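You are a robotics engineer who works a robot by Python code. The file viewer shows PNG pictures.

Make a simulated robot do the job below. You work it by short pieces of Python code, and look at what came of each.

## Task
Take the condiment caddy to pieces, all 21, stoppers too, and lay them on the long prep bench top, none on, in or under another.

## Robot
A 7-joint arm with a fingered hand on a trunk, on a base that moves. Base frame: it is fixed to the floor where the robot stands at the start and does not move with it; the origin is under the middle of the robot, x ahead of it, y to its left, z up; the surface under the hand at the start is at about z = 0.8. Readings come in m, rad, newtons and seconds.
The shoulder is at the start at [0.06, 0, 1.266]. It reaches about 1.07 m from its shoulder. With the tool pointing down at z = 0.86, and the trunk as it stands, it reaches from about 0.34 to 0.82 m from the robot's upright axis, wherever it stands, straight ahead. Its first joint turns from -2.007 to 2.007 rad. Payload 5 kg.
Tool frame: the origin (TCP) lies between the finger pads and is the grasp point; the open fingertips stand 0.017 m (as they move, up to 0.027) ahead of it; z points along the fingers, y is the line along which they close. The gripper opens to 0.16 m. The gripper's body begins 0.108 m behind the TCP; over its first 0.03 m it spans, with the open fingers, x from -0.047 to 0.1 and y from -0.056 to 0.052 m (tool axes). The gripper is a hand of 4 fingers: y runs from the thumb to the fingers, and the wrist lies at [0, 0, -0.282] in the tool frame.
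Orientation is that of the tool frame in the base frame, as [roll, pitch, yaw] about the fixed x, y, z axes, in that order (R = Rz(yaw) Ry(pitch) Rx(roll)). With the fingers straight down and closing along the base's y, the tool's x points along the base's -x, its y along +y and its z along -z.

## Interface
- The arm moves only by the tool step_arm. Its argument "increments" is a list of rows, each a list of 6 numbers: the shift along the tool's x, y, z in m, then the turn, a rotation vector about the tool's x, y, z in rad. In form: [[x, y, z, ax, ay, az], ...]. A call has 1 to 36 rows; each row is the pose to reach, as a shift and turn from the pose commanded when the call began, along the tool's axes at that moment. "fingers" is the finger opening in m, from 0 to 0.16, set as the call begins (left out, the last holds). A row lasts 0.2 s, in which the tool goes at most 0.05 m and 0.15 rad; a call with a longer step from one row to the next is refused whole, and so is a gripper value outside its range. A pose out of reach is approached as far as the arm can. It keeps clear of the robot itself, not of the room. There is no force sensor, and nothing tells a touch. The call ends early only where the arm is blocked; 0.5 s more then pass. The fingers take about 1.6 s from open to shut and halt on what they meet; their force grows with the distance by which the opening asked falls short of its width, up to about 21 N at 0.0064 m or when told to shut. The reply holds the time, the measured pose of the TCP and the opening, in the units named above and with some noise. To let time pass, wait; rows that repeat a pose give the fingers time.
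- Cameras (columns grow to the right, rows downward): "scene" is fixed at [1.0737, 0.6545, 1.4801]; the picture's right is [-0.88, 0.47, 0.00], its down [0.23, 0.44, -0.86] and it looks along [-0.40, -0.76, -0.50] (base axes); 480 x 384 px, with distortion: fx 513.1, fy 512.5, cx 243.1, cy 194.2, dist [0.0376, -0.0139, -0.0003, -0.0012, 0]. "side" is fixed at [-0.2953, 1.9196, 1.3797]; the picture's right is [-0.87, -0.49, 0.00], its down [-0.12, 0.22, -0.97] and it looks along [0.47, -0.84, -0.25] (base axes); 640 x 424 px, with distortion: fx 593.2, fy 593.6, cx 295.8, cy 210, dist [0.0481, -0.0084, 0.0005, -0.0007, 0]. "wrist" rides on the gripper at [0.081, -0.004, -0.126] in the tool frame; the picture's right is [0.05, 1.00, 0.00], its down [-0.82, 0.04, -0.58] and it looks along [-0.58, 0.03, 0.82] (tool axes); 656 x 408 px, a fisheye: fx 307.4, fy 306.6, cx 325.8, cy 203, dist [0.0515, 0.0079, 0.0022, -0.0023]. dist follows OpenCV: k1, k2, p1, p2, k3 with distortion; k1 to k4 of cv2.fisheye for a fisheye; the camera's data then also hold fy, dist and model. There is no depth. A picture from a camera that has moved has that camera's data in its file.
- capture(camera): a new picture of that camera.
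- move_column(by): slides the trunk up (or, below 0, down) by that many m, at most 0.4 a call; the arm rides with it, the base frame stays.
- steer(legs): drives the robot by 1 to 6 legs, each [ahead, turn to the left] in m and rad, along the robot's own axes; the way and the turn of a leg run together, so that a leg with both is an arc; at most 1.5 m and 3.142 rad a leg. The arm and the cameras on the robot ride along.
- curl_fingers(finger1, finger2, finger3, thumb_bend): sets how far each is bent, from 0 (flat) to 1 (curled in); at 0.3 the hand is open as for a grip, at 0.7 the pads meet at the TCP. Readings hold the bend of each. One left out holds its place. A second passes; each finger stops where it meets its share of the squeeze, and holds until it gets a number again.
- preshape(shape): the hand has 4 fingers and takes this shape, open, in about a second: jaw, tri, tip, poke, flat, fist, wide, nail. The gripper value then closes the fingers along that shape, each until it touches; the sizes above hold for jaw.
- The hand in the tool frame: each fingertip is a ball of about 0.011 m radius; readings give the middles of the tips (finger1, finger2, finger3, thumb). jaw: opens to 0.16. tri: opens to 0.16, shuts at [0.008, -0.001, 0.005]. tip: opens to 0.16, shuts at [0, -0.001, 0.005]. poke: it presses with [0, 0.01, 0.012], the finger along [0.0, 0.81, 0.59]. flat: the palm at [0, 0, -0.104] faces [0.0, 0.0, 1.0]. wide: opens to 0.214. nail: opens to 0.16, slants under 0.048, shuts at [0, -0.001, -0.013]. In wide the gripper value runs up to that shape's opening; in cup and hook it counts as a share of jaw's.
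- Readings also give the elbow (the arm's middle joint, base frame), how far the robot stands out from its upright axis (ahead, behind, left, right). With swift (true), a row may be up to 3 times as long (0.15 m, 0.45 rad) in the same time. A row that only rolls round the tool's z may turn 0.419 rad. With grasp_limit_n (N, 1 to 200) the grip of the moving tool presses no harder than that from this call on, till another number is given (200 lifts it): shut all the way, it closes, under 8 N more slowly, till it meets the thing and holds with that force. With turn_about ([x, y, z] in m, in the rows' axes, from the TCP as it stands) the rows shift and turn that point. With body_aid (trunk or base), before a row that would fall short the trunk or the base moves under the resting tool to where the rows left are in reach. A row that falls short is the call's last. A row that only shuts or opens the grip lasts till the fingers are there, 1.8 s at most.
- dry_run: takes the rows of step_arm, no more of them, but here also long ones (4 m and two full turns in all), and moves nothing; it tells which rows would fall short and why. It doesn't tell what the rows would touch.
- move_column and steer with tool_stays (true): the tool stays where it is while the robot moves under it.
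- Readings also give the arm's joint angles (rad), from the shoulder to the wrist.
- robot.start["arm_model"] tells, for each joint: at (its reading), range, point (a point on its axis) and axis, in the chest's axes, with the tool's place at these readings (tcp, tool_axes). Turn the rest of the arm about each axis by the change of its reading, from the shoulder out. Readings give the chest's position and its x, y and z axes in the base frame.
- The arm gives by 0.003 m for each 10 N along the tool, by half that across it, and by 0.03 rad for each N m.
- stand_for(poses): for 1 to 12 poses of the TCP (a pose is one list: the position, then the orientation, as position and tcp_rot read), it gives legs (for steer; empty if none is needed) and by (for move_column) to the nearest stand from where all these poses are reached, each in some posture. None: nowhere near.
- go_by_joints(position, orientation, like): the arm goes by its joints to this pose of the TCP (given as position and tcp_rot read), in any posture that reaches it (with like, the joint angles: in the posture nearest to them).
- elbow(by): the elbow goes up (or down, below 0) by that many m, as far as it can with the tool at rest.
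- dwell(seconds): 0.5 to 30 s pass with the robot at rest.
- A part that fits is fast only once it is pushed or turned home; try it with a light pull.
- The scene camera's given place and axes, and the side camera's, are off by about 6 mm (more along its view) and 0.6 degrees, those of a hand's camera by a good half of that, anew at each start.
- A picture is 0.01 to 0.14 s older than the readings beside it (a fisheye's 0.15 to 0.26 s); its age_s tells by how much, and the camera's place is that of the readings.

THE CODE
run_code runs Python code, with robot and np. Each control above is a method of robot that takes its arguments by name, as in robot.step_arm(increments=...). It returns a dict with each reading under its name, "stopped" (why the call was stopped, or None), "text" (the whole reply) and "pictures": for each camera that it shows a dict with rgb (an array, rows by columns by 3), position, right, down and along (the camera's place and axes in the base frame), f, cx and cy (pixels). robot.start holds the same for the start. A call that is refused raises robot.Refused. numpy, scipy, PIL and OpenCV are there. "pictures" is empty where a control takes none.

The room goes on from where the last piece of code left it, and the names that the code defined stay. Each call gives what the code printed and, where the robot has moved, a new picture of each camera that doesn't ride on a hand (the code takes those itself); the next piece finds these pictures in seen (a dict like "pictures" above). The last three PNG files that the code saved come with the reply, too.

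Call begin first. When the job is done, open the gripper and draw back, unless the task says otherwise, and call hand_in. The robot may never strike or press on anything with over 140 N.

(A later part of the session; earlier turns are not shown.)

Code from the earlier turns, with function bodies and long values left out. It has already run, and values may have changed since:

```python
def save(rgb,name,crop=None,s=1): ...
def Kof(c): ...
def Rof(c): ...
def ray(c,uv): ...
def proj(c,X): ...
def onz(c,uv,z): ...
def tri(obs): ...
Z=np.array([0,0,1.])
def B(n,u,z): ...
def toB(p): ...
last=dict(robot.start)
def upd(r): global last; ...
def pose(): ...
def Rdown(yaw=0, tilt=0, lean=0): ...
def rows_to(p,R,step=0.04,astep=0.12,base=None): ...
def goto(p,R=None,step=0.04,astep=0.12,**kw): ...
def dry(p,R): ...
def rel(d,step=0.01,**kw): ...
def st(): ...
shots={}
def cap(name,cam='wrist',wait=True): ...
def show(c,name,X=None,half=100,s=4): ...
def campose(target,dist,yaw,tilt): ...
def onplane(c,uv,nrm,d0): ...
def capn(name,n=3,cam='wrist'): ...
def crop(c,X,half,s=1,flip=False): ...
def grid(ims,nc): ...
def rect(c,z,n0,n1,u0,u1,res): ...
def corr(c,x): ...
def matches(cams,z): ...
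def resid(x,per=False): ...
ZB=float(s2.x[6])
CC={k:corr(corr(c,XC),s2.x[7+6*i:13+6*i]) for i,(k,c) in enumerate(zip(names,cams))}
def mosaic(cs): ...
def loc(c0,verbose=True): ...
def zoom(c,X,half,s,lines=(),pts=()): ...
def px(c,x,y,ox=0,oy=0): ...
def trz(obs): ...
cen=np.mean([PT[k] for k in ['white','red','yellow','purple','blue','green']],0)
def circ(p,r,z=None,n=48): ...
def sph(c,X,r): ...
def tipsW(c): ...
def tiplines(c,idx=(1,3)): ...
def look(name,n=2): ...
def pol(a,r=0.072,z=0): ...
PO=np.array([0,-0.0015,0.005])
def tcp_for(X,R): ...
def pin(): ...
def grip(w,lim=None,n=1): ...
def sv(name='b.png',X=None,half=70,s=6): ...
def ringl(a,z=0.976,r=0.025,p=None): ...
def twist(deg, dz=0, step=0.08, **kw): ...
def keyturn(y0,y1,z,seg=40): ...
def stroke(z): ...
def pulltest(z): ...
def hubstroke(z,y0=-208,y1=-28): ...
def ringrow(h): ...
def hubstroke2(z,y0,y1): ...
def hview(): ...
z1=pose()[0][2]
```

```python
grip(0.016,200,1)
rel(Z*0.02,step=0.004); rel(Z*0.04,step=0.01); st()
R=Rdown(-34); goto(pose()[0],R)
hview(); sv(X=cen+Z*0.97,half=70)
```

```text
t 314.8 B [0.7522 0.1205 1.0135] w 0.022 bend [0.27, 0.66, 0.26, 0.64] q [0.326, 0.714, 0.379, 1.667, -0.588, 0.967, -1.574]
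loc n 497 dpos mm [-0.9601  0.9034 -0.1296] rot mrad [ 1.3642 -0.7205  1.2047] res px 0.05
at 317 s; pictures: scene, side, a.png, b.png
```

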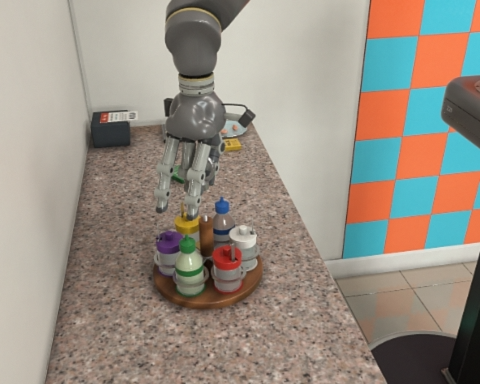

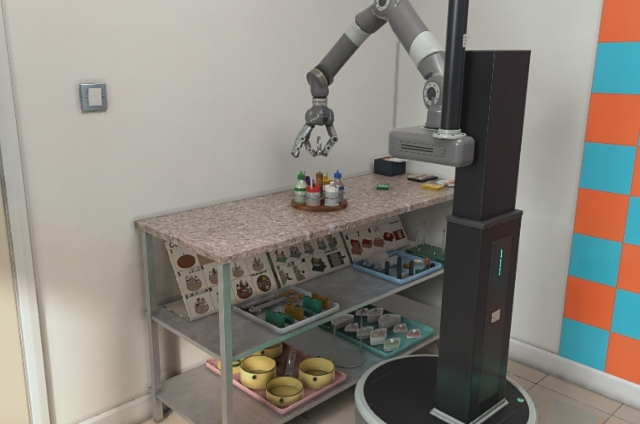

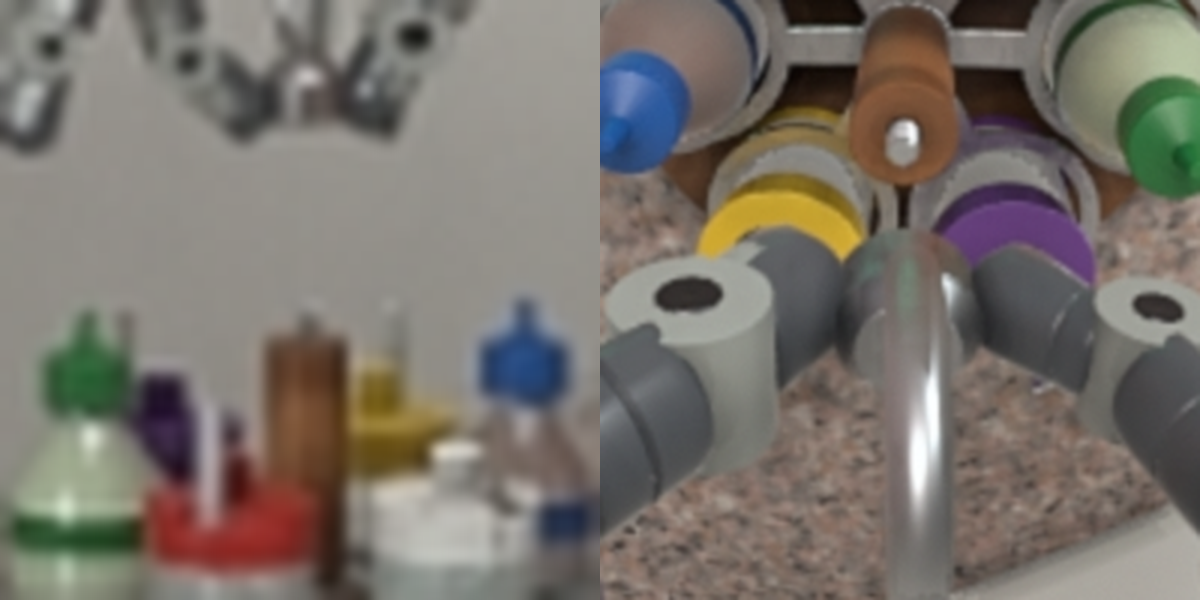

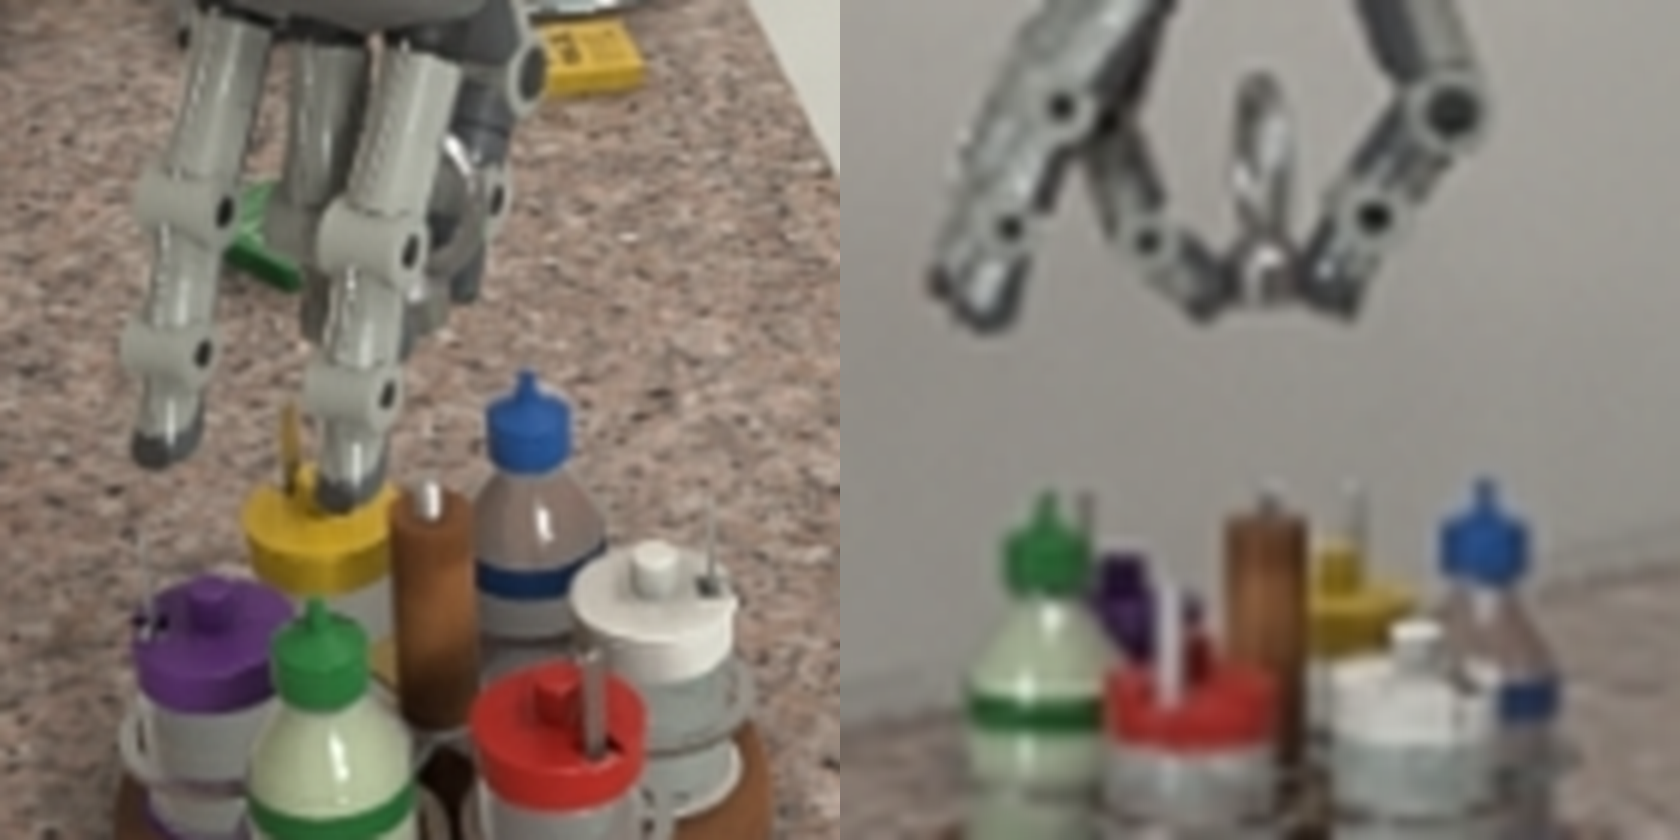

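```python
def carry(X,R,zc=1.02,step=0.035):
    p=pin()
    if p[2]<zc-0.005: Rr=pose()[1]; goto(tcp_for(p*[1,1,0]+Z*zc,Rr),Rr,step=0.025)
    goto(tcp_for(np.array(X)*[1,1,0]+Z*max(zc,0),R),R,step=step,astep=0.1)
def touchdown(maxd=0.012,ds=0.0015,thr=0.0014):
    z0=np.mean([pose()[0][2],upd(robot.dwell(seconds=0.5))['position'][2]]); d=0; log=[]
    while d<maxd-1e-6:
        rel(-Z*ds); d+=ds; lag=pose()[0][2]-(z0-d); log.append(round(lag*1000,1))
        if lag>thr: break
    print('lag mm',log,'pinch z',round(pin()[2]-ZB,4))
    return lag
Xh=B(0.85,-0.19,0); R=Rdown(-90)
print(dry(tcp_for(Xh+Z*(ZB+0.012),R),R)[:100],dry(tcp_for(Xh+Z*1.02,R),R)[:100])
carry(Xh,R,1.01)
goto(tcp_for(Xh+Z*(ZB+0.05),R),R,step=0.03); goto(tcp_for(Xh+Z*(ZB+0.02),R),R,step=0.01); st()
c=look('pl'); save(c['rgb'],'a.png',None,1.5)
```

```text
every row is in reach
fingertips at the last pose, as now bent (base frame): [[0.848, -0.447, 0.814] every row is in reach
fingertips at the last pose, as now bent (base frame): [[0.848, -0.446, 1.021]
t 321.8 B [ 0.8495 -0.1898  0.8273] w 0.0221 bend [0.27, 0.66, 0.26, 0.64] q [0.461, 1.532, 0.007, 0.483, -0.379, 1.33, -0.838]
loc n 181 dpos mm [-1.8869  4.2     2.3711] rot mrad [ 3.7118 -3.4968  1.0382] res px 0.1
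at 322 s; pictures: scene, side, a.png
```

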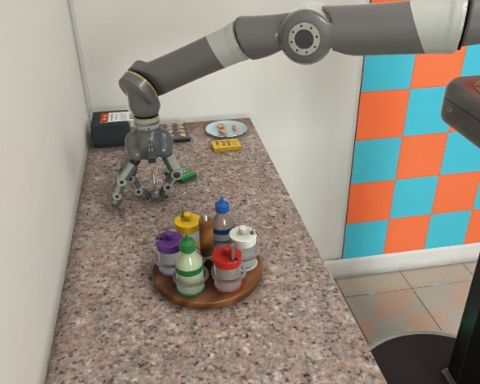

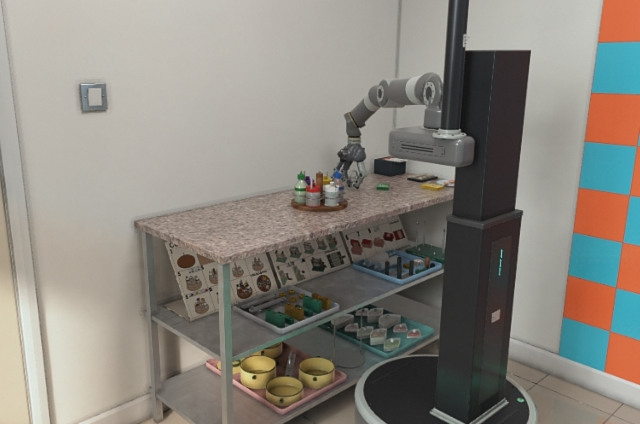

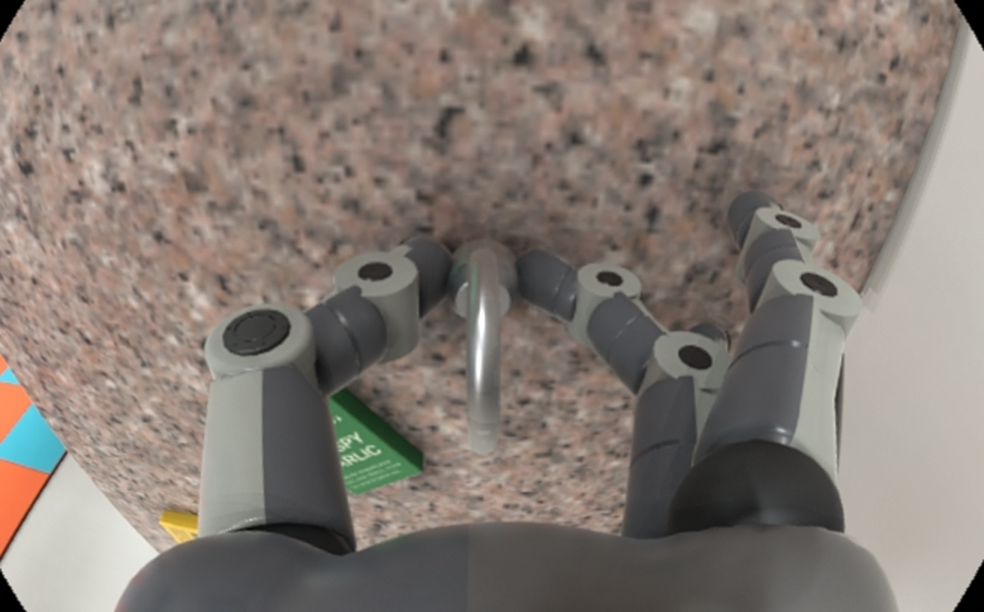

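```python
touchdown(0.014); st()
c=look('pl'); a=zoom(c,pin(),100,3)
grip(0.024,None,2); c=look('pl'); b=zoom(c,pin(),100,3)
grip(0.032,None,2); grip(0.045,None,1)
rel(Z*0.01,step=0.005); rel(Z*0.10,step=0.02)
c=look('pl'); save(np.hstack([a,b,zoom(c,Xh+Z*0.83,100,3)]),'a.png')
```

```text
lag mm [np.float64(-1.9), np.float64(-1.8), np.float64(-1.3), np.float64(-1.6), np.float64(-1.7), np.float64(-0.3), np.float64(1.0), np.float64(2.4)] pinch z 0.0119
t 326.5 B [ 0.8505 -0.1887  0.8182] w 0.0228 bend [0.27, 0.66, 0.26, 0.64] q [0.459, 1.567, 0.003, 0.436, -0.382, 1.347, -0.843]
loc n 173 dpos mm [-0.9912  4.584   2.3107] rot mrad [ 2.9764 -1.2207  1.7489] res px 0.1
loc n 171 dpos mm [-1.756   4.3387  2.0366] rot mrad [ 1.6155 -1.2123 -0.1677] res px 0.11
loc n 274 dpos mm [-1.2685  4.9746  1.1541] rot mrad [3.4618 0.2825 0.6997] res px 0.11
at 333 s; pictures: scene, side, a.png
```

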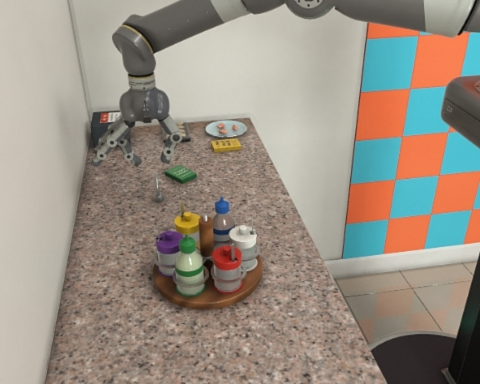

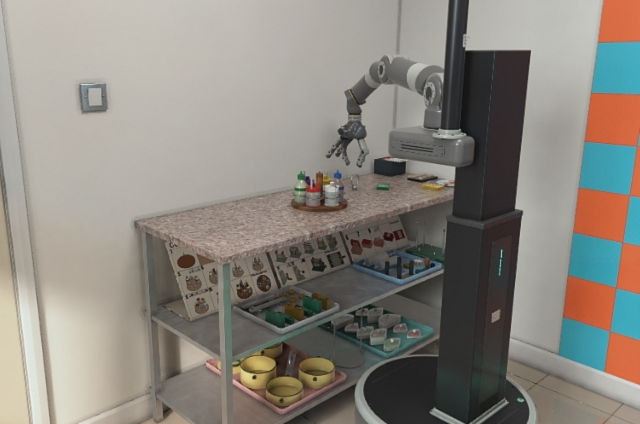

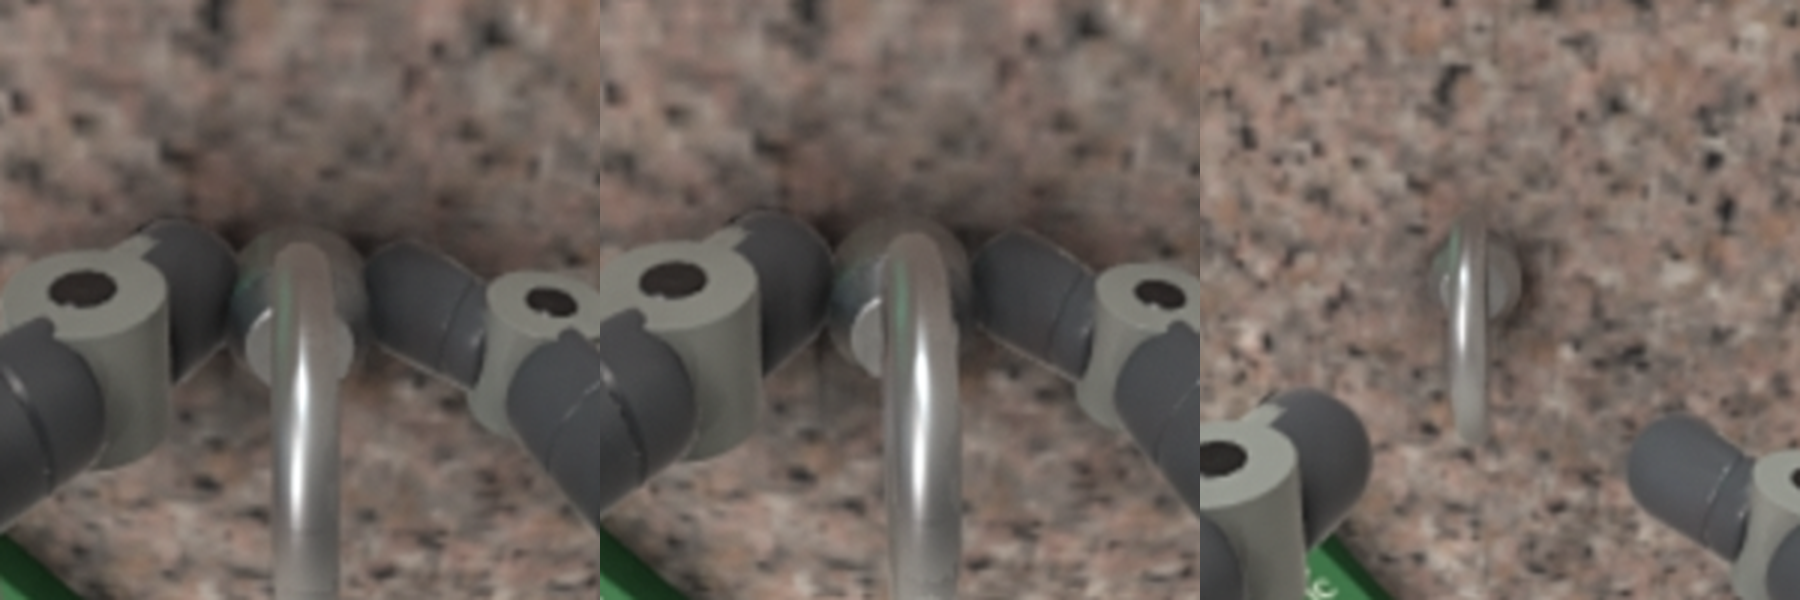

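```python
R=Rdown(-94)
carry(cen,R,1.0); grip(0.044,200,1)
goto(tcp_for(cen+Z*0.95,R),R,step=0.025); goto(tcp_for(cen+Z*0.916,R),R,step=0.01)
c=look('s0'); print(toB(c['pose'][0]+c['pose'][1]@PO))
L=[circ(cen,0.0135,z) for z in (0.928,0.85)]
a=zoom(c,pin(),130,3,L+tiplines(c))
grip(0.021,200,4); st()
z1=pose()[0][2]; rel(Z*0.008,step=0.002); print(pose()[0][2]-z1)
c=look('s1'); save(np.hstack([a,zoom(c,pin(),130,3,L)]),'a.png'); sv()
```

```text
loc n 209 dpos mm [0.3583 1.0903 0.54  ] rot mrad [ 3.5258 -0.3736 -1.5826] res px 0.06
[0.7508 0.1191 0.9182]
t 342.2 B [0.7518 0.1176 0.9229] w 0.0247 bend [0.16, 0.66, 0.21, 0.63] q [0.07, 0.841, 0.028, 1.656, -0.23, 0.75, -0.154]
0.006699999999999928
loc n 197 dpos mm [0.3471 0.3278 1.9748] rot mrad [ 3.6177 -1.0803 -1.1166] res px 0.07
at 344 s; pictures: scene, side, a.png, b.png
```

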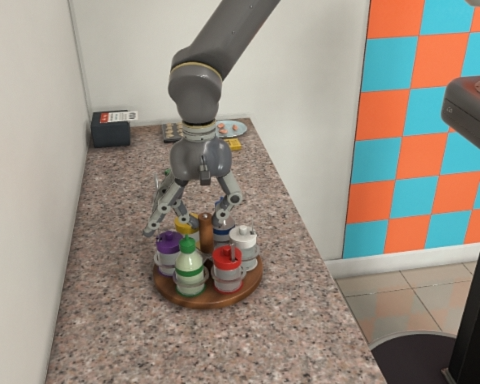

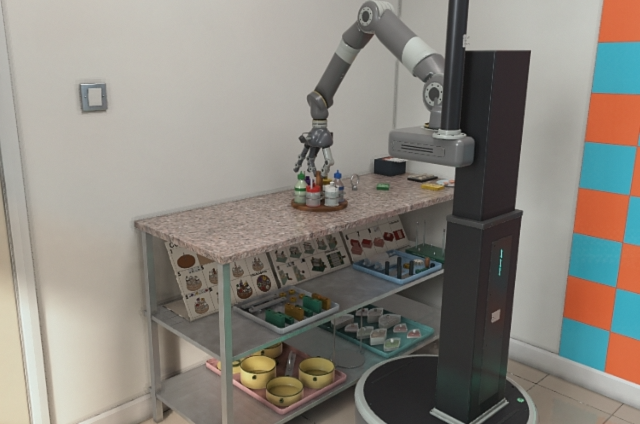

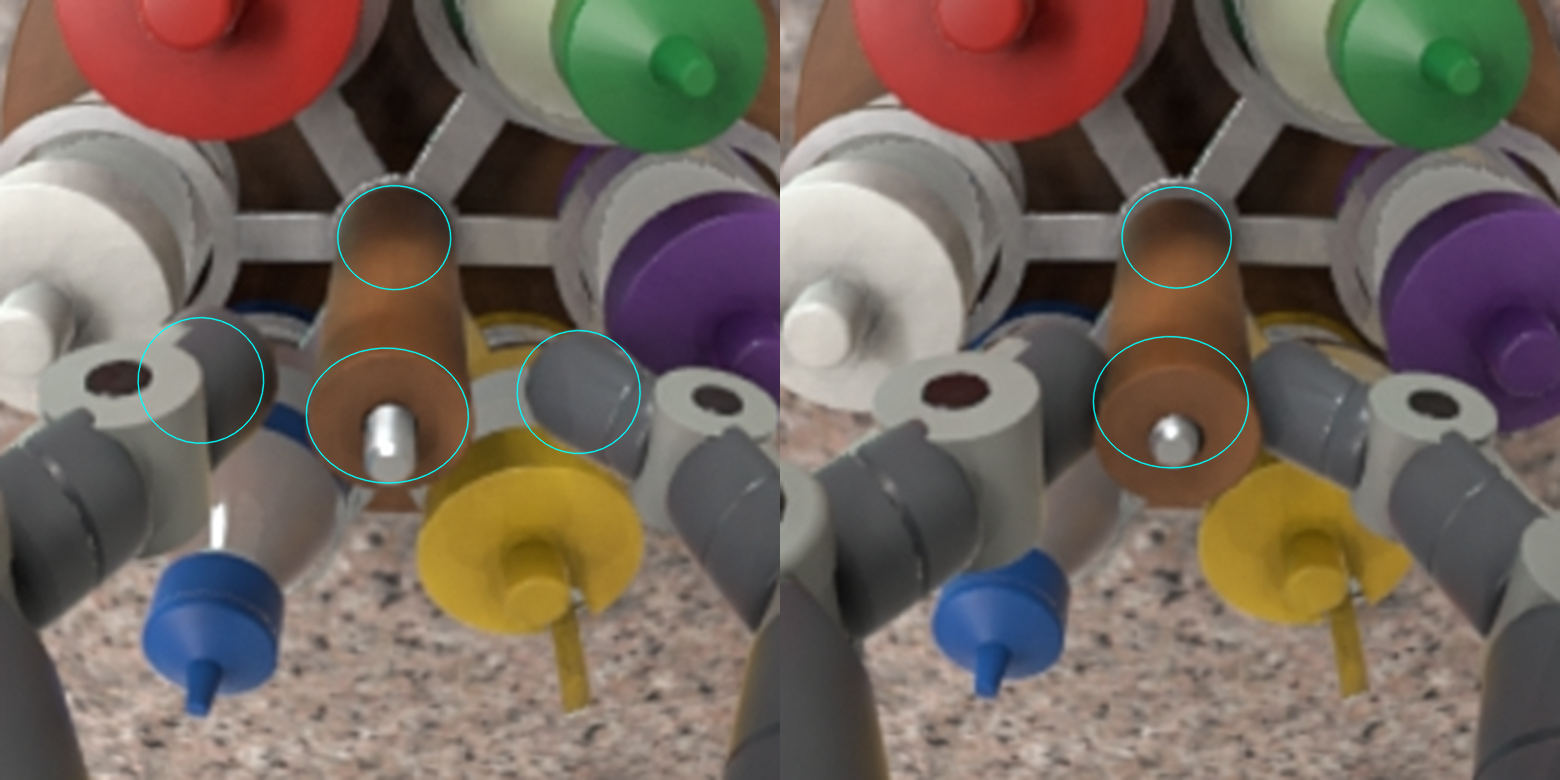

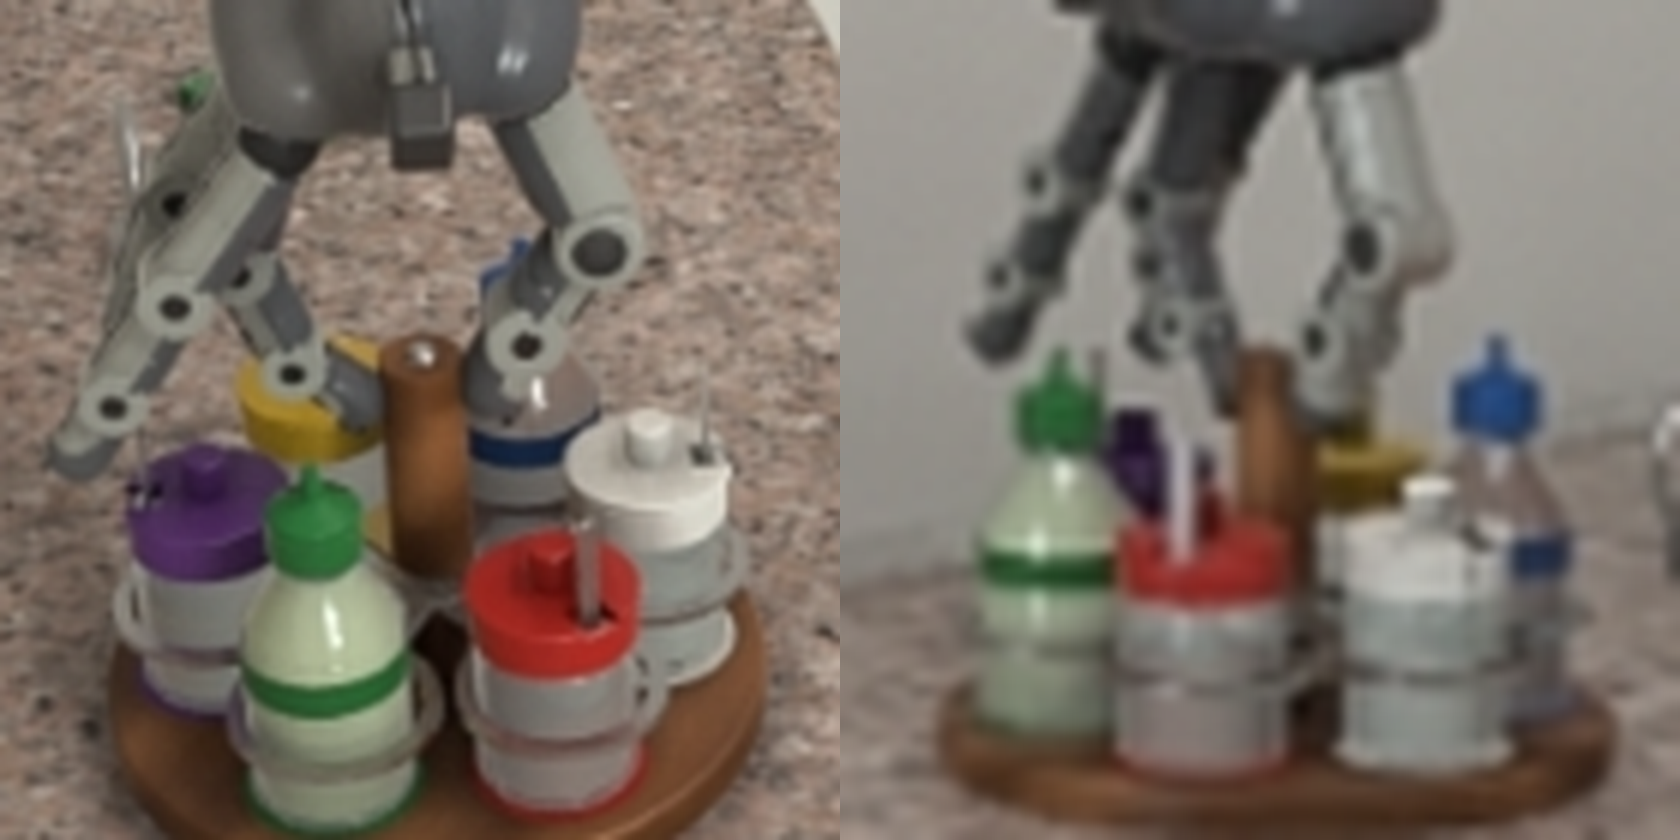

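```python
def liftmon(total,seg=0.015,step=0.004,thr=0.004):
    z0=pose()[0][2]; d=0; log=[]
    while d<total-1e-6:
        s=min(seg,total-d); r=rel(Z*s,step=step); d+=s; lag=z0+d-pose()[0][2]; log.append((round(float(lag)*1000,1),last['gripper_width']))
        if lag>thr or r.get('stopped'): print('DRAG'); break
    print(log); return lag<=thr
ok=liftmon(0.105); st()
c=look('s2'); save(zoom(c,pin(),130,3),'a.png'); sv(X=cen+Z*0.95)
```

```text
[(0.2, 0.0243), (0.7, 0.0243), (-1.0, 0.0243), (-0.3, 0.0243), (-0.6, 0.0243), (-0.7, 0.0243), (0.5, 0.0243)]
t 352.0 B [0.7525 0.1177 1.0343] w 0.0243 bend [0.16, 0.66, 0.27, 0.63] q [0.068, 0.644, 0.026, 1.66, -0.283, 0.977, -0.23]
loc n 376 dpos mm [-0.5891  0.8829  0.644 ] rot mrad [ 1.776   0.6803 -0.758 ] res px 0.05
at 352 s; pictures: scene, side, a.png, b.png
```

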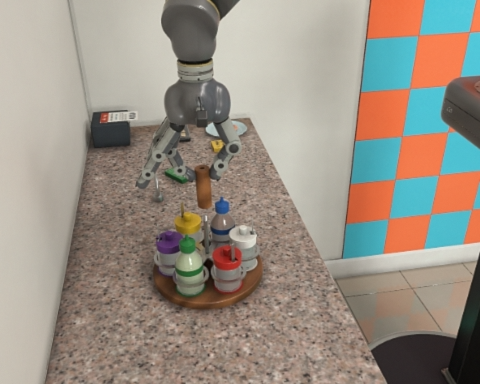

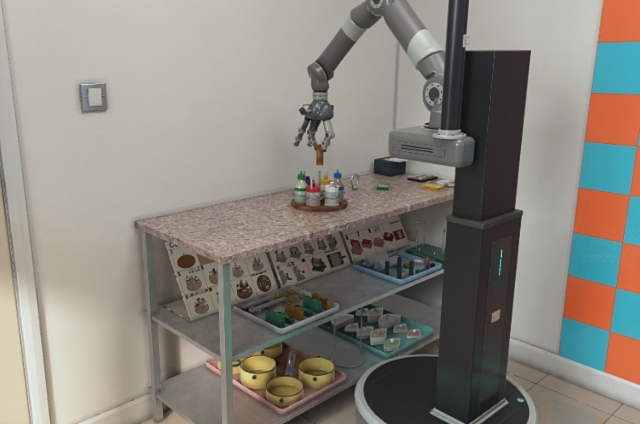

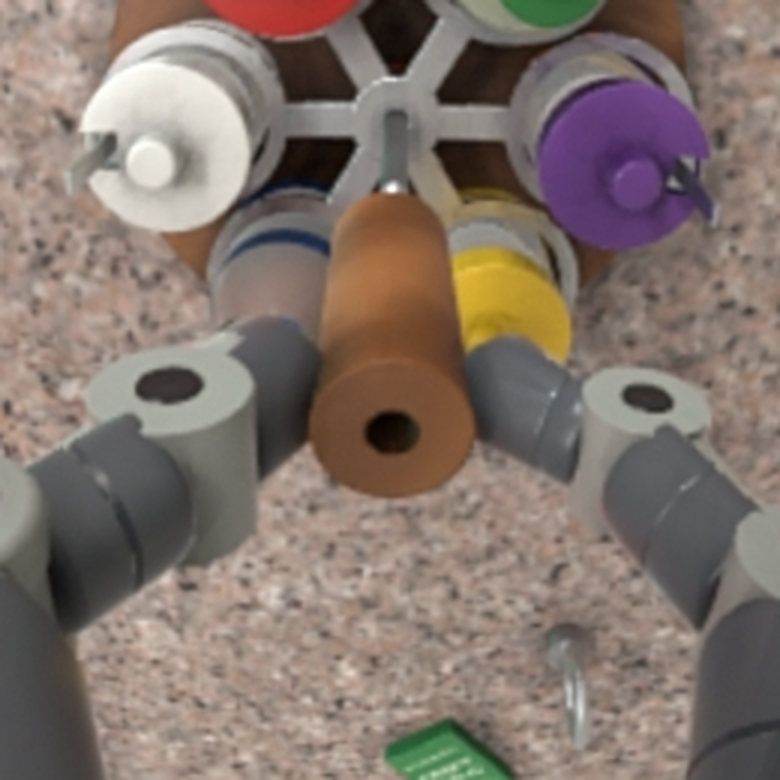

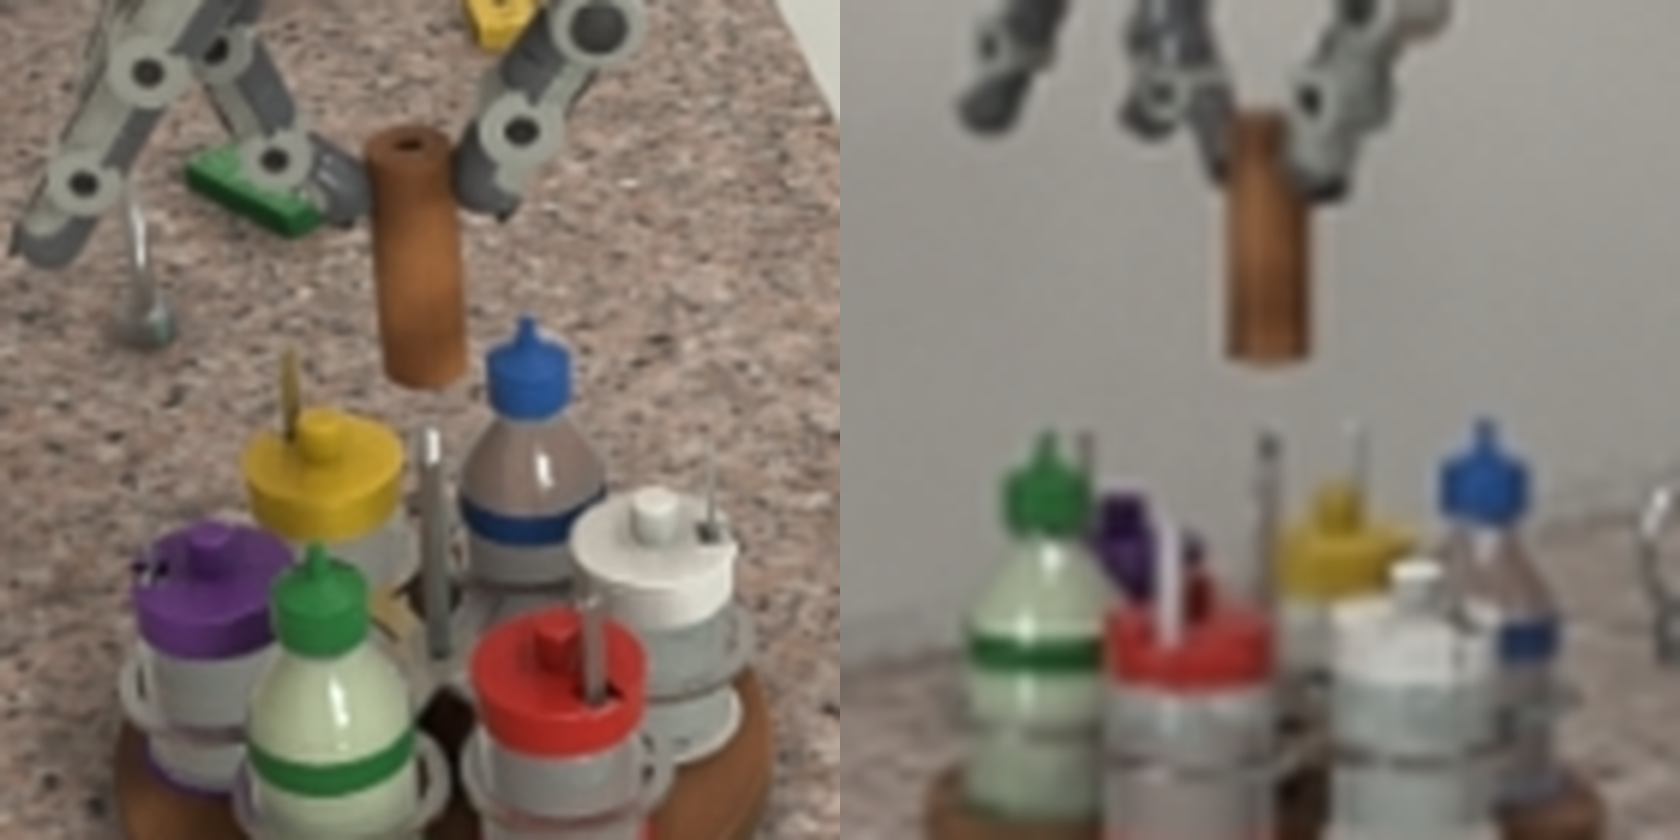

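```python
def place(X,R,hang,wopen,zc=1.03,pre=0.008,maxd=0.018,up=0.10,name='pl',w1=None):
    carry(X,R,zc)
    goto(tcp_for(X+Z*(ZB+hang+0.035),R),R,step=0.03); goto(tcp_for(X+Z*(ZB+hang+pre),R),R,step=0.01)
    lag=touchdown(maxd)
    if lag<0.0012: print('no touch'); return False
    rel(Z*0.0008)
    c=look(name); a=zoom(c,pin(),110,2.5)
    w=last['gripper_width']; grip(w+0.006,None,2); grip(wopen,None,1)
    rel(Z*0.012,step=0.006); rel(Z*up,step=0.025)
    c=look(name); save(np.hstack([a,zoom(c,X+Z*(ZB+0.02),110,2.5)]),'a.png'); return True
placed={'handle':Xh}
placed['sleeve']=B(0.865,-0.105,0)
place(placed['sleeve'],Rdown(-90),0.067,0.05,zc=1.04)
```

```text
lag mm [np.float64(-0.4), np.float64(-0.3), np.float64(1.0), np.float64(0.3), np.float64(0.2), np.float64(1.3), np.float64(0.9), np.float64(2.0)] pinch z 0.0653
loc n 263 dpos mm [-1.5164  3.8936  2.6182] rot mrad [ 4.0907 -2.117   0.6385] res px 0.08
loc n 339 dpos mm [-2.4921  3.3226  1.4857] rot mrad [2.494  0.9453 1.0007] res px 0.08
at 368 s; pictures: scene, side, a.png
```

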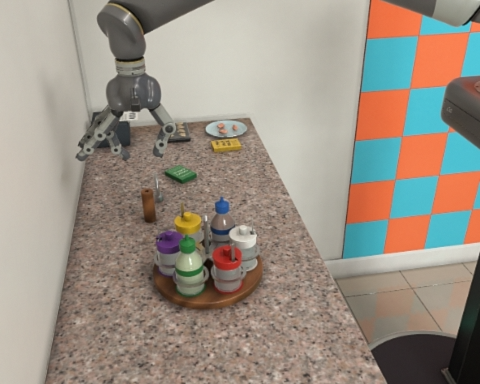

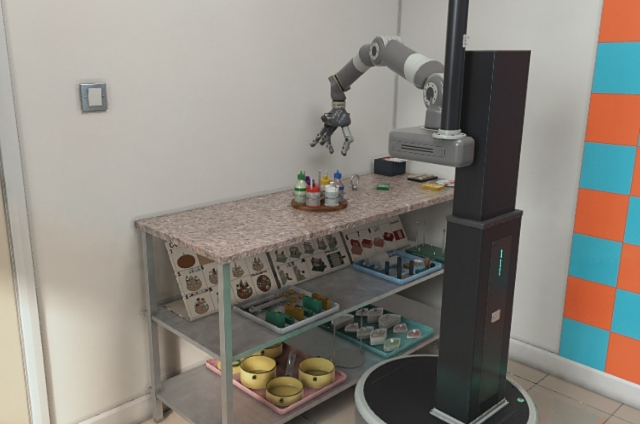

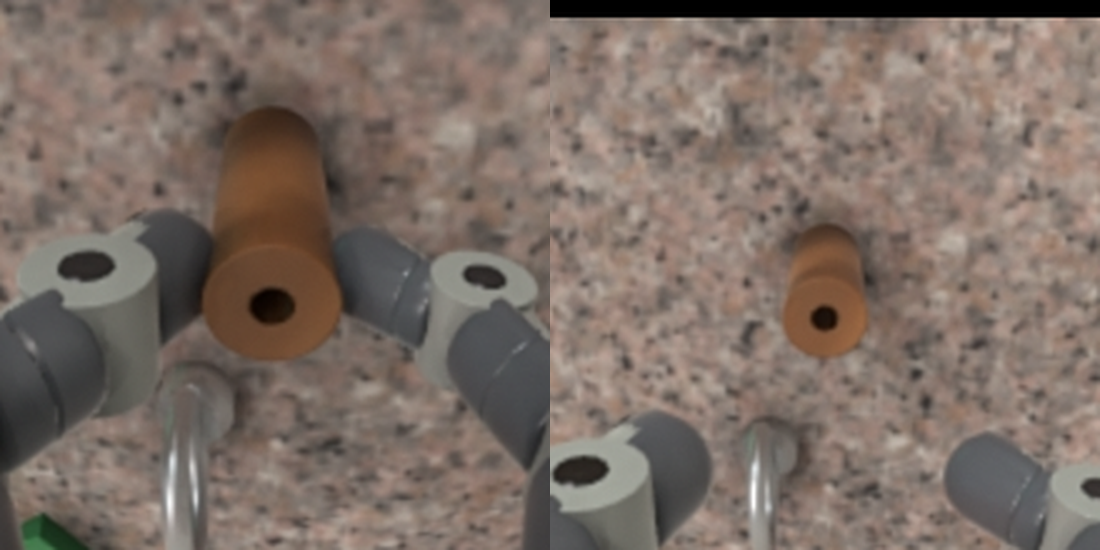

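```python
POS={'white':pol(176),'red':pol(116),'green':pol(56),'purple':pol(-4),'yellow':pol(-64),'blue':pol(-124)}
def truepin(c): return c['pose'][0]+c['pose'][1]@PO
def approach(X,R,w,zc=1.0,L=(),pre=0.03,name='g0'):
    carry(X,R,zc); grip(w,200,1)
    goto(tcp_for(X+Z*pre,R),R,step=0.025)
    c=look(name+'a'); e=truepin(c)-pin()
    goto(tcp_for(X-e,R),R,step=0.01)
    c=look(name); print('err mm',toB(truepin(c)-X)*1000)
    return c
X=POS['green']+Z*0.917; R=Rdown(1)
L=[circ(X,0.015,z) for z in (0.908,0.924)]+[circ(X,0.002,0.941)]
c=approach(X,R,0.046)
a=zoom(c,pin(),110,3.5,L+tiplines(c))
grip(0.0,8,4); st()
z1=pose()[0][2]; rel(Z*0.008,step=0.002); print(pose()[0][2]-z1)
c=look('s1'); save(np.hstack([a,zoom(c,pin(),110,3.5,L)]),'a.png'); sv()
```

```text
loc n 428 dpos mm [-0.2589 -0.9307  1.4342] rot mrad [-0.9811 -1.4882 -1.9382] res px 0.07
loc n 367 dpos mm [-1.2615  0.2236  1.3821] rot mrad [ 0.4246 -1.3577 -0.1555] res px 0.08
err mm [-1.1786  1.2184  2.2526]
t 379.0 B [0.7904 0.1811 0.9226] w 0.0251 bend [0.22, 0.64, 0.24, 0.64] q [0.168, 0.942, 0.326, 1.501, -0.621, 0.89, -1.508]
0.00660000000000005
loc n 374 dpos mm [-1.2426 -0.269   1.3441] rot mrad [-1.884  -0.2519  0.3539] res px 0.08
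at 381 s; pictures: scene, side, a.png, b.png
```

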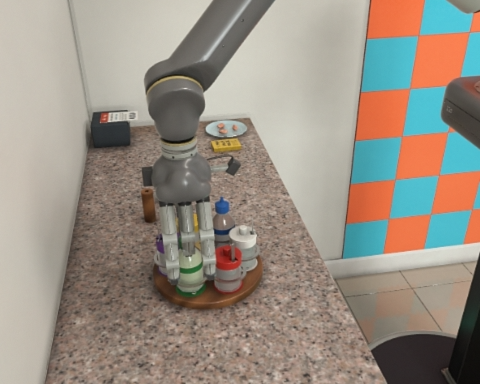

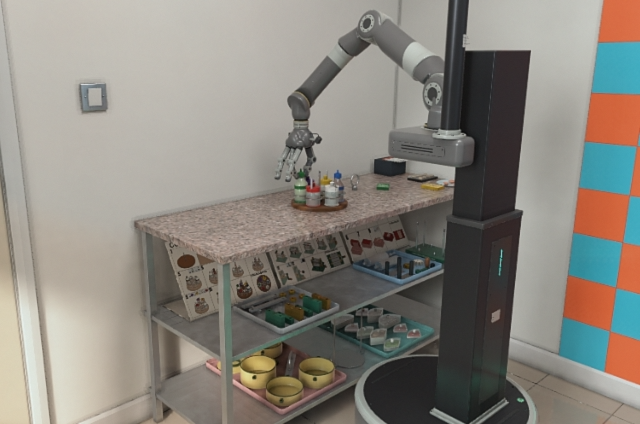

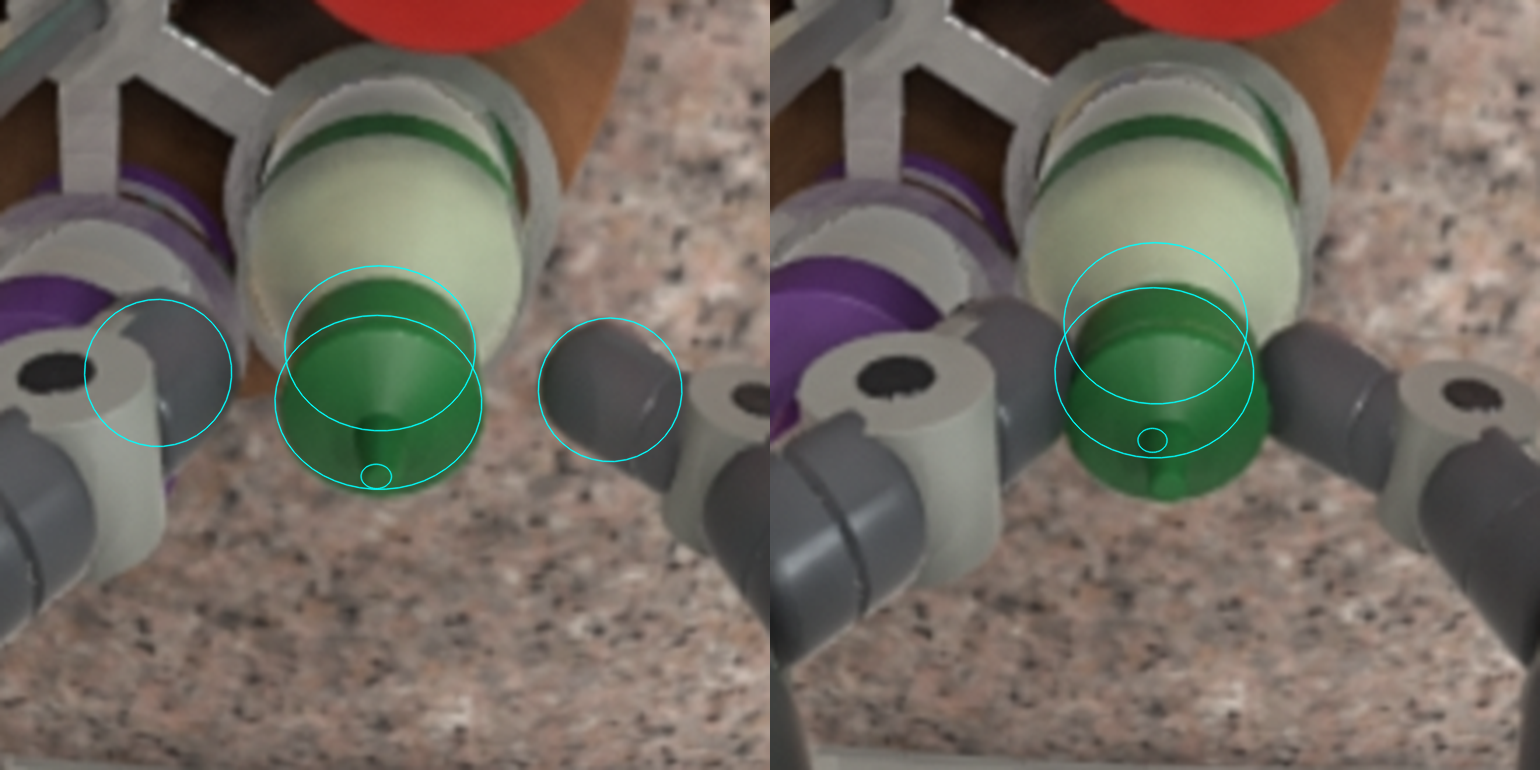

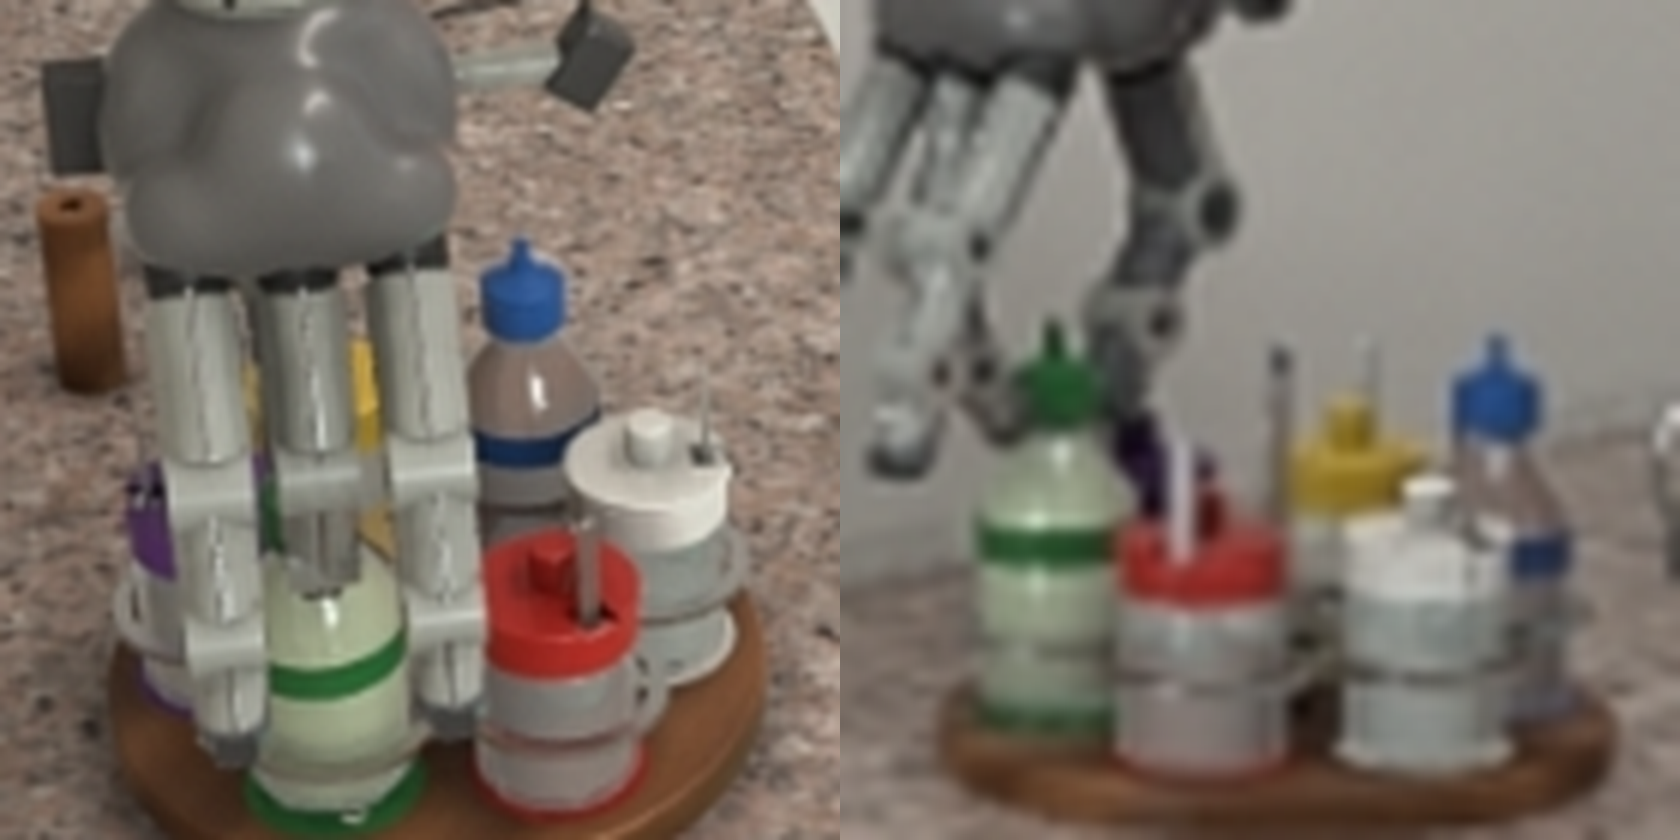

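```python
rel(-Z*0.008,step=0.002); grip(0.033,200,2); grip(0.046,200,1); rel(Z*0.06,step=0.02)
# red lid: pinch the knob tangentially (spoon is radially outside)
k='red'
X=POS[k]+Z*0.9035; R=Rdown(116+90-90-360+0)  # tool +y at 206 deg
for y in (-244,-64,116): print(y,dry(tcp_for(X,Rdown(y)),Rdown(y))[:90])
def sideview(name,target,dist,yaw,tilt):
    p,R=campose(target,dist,yaw,tilt); print(toB(p),dry(p,R)[:60]); return p,R
p,R=sideview('x',cen+Z*0.89,0.28,-50,35)
```

```text
-244 every row is in reach
fingertips at the last pose, as now bent (base frame): [[0.619, -0.0
-64 every row is in reach
fingertips at the last pose, as now bent (base frame): [[0.859, -0.0
116 every row is in reach
fingertips at the last pose, as now bent (base frame): [[0.619, -0.0
[0.6667 0.2115 0.9282] every row is in reach
fingertips at the last pose, as now be
at 385 s; pictures: scene, side
```

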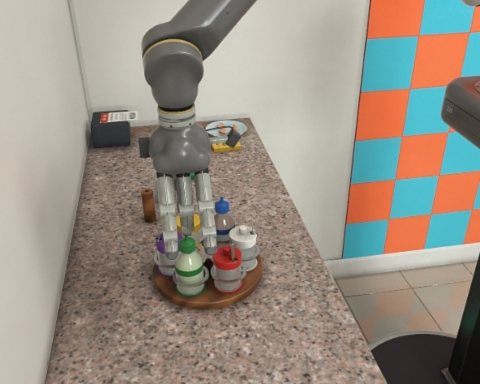

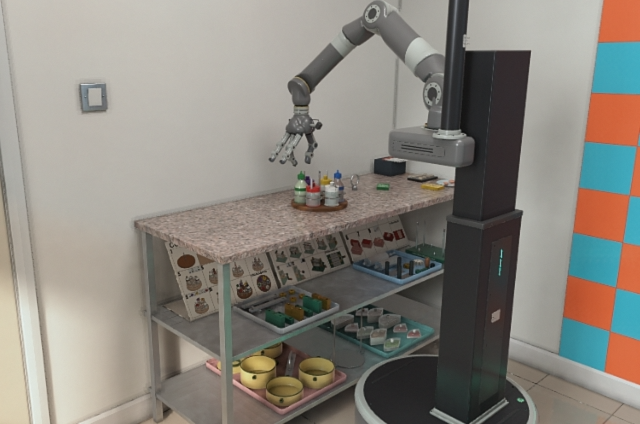

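```python
def lidL(X): return [circ(X,0.0275,z) for z in (0.875,0.891)]+[circ(X,0.007,0.906)]
def lidgrab(k,yaw):
    X=POS[k]+Z*0.8855; R=Rdown(yaw); L=lidL(X)
    c=approach(X,R,0.069,zc=0.98,pre=0.035)
    a=zoom(c,pin(),130,3,L+tiplines(c))
    grip(0.0,8,4); st()
    z1=pose()[0][2]; rel(Z*0.010,step=0.002); print(pose()[0][2]-z1)
    c=look('s1'); save(np.hstack([a,zoom(c,pin(),130,3,L)]),'a.png'); sv()
lidgrab('red',1)
```

```text
loc n 428 dpos mm [-1.0022 -0.9758  1.5037] rot mrad [ 0.0029 -1.1632 -0.9474] res px 0.06
loc n 322 dpos mm [-0.0267 -0.9311  0.3911] rot mrad [-0.1636 -0.6018 -1.662 ] res px 0.06
err mm [ 1.8018  1.9798 -0.1871]
t 392.5 B [0.7204 0.1877 0.8894] w 0.0464 bend [0.21, 0.59, 0.2, 0.57] q [0.157, 0.88, 0.295, 1.759, -0.607, 0.656, -1.354]
0.010500000000000065
loc n 353 dpos mm [-0.4952 -0.2436  1.7185] rot mrad [-0.2793 -1.091  -0.5287] res px 0.07
at 394 s; pictures: scene, side, a.png, b.png
```

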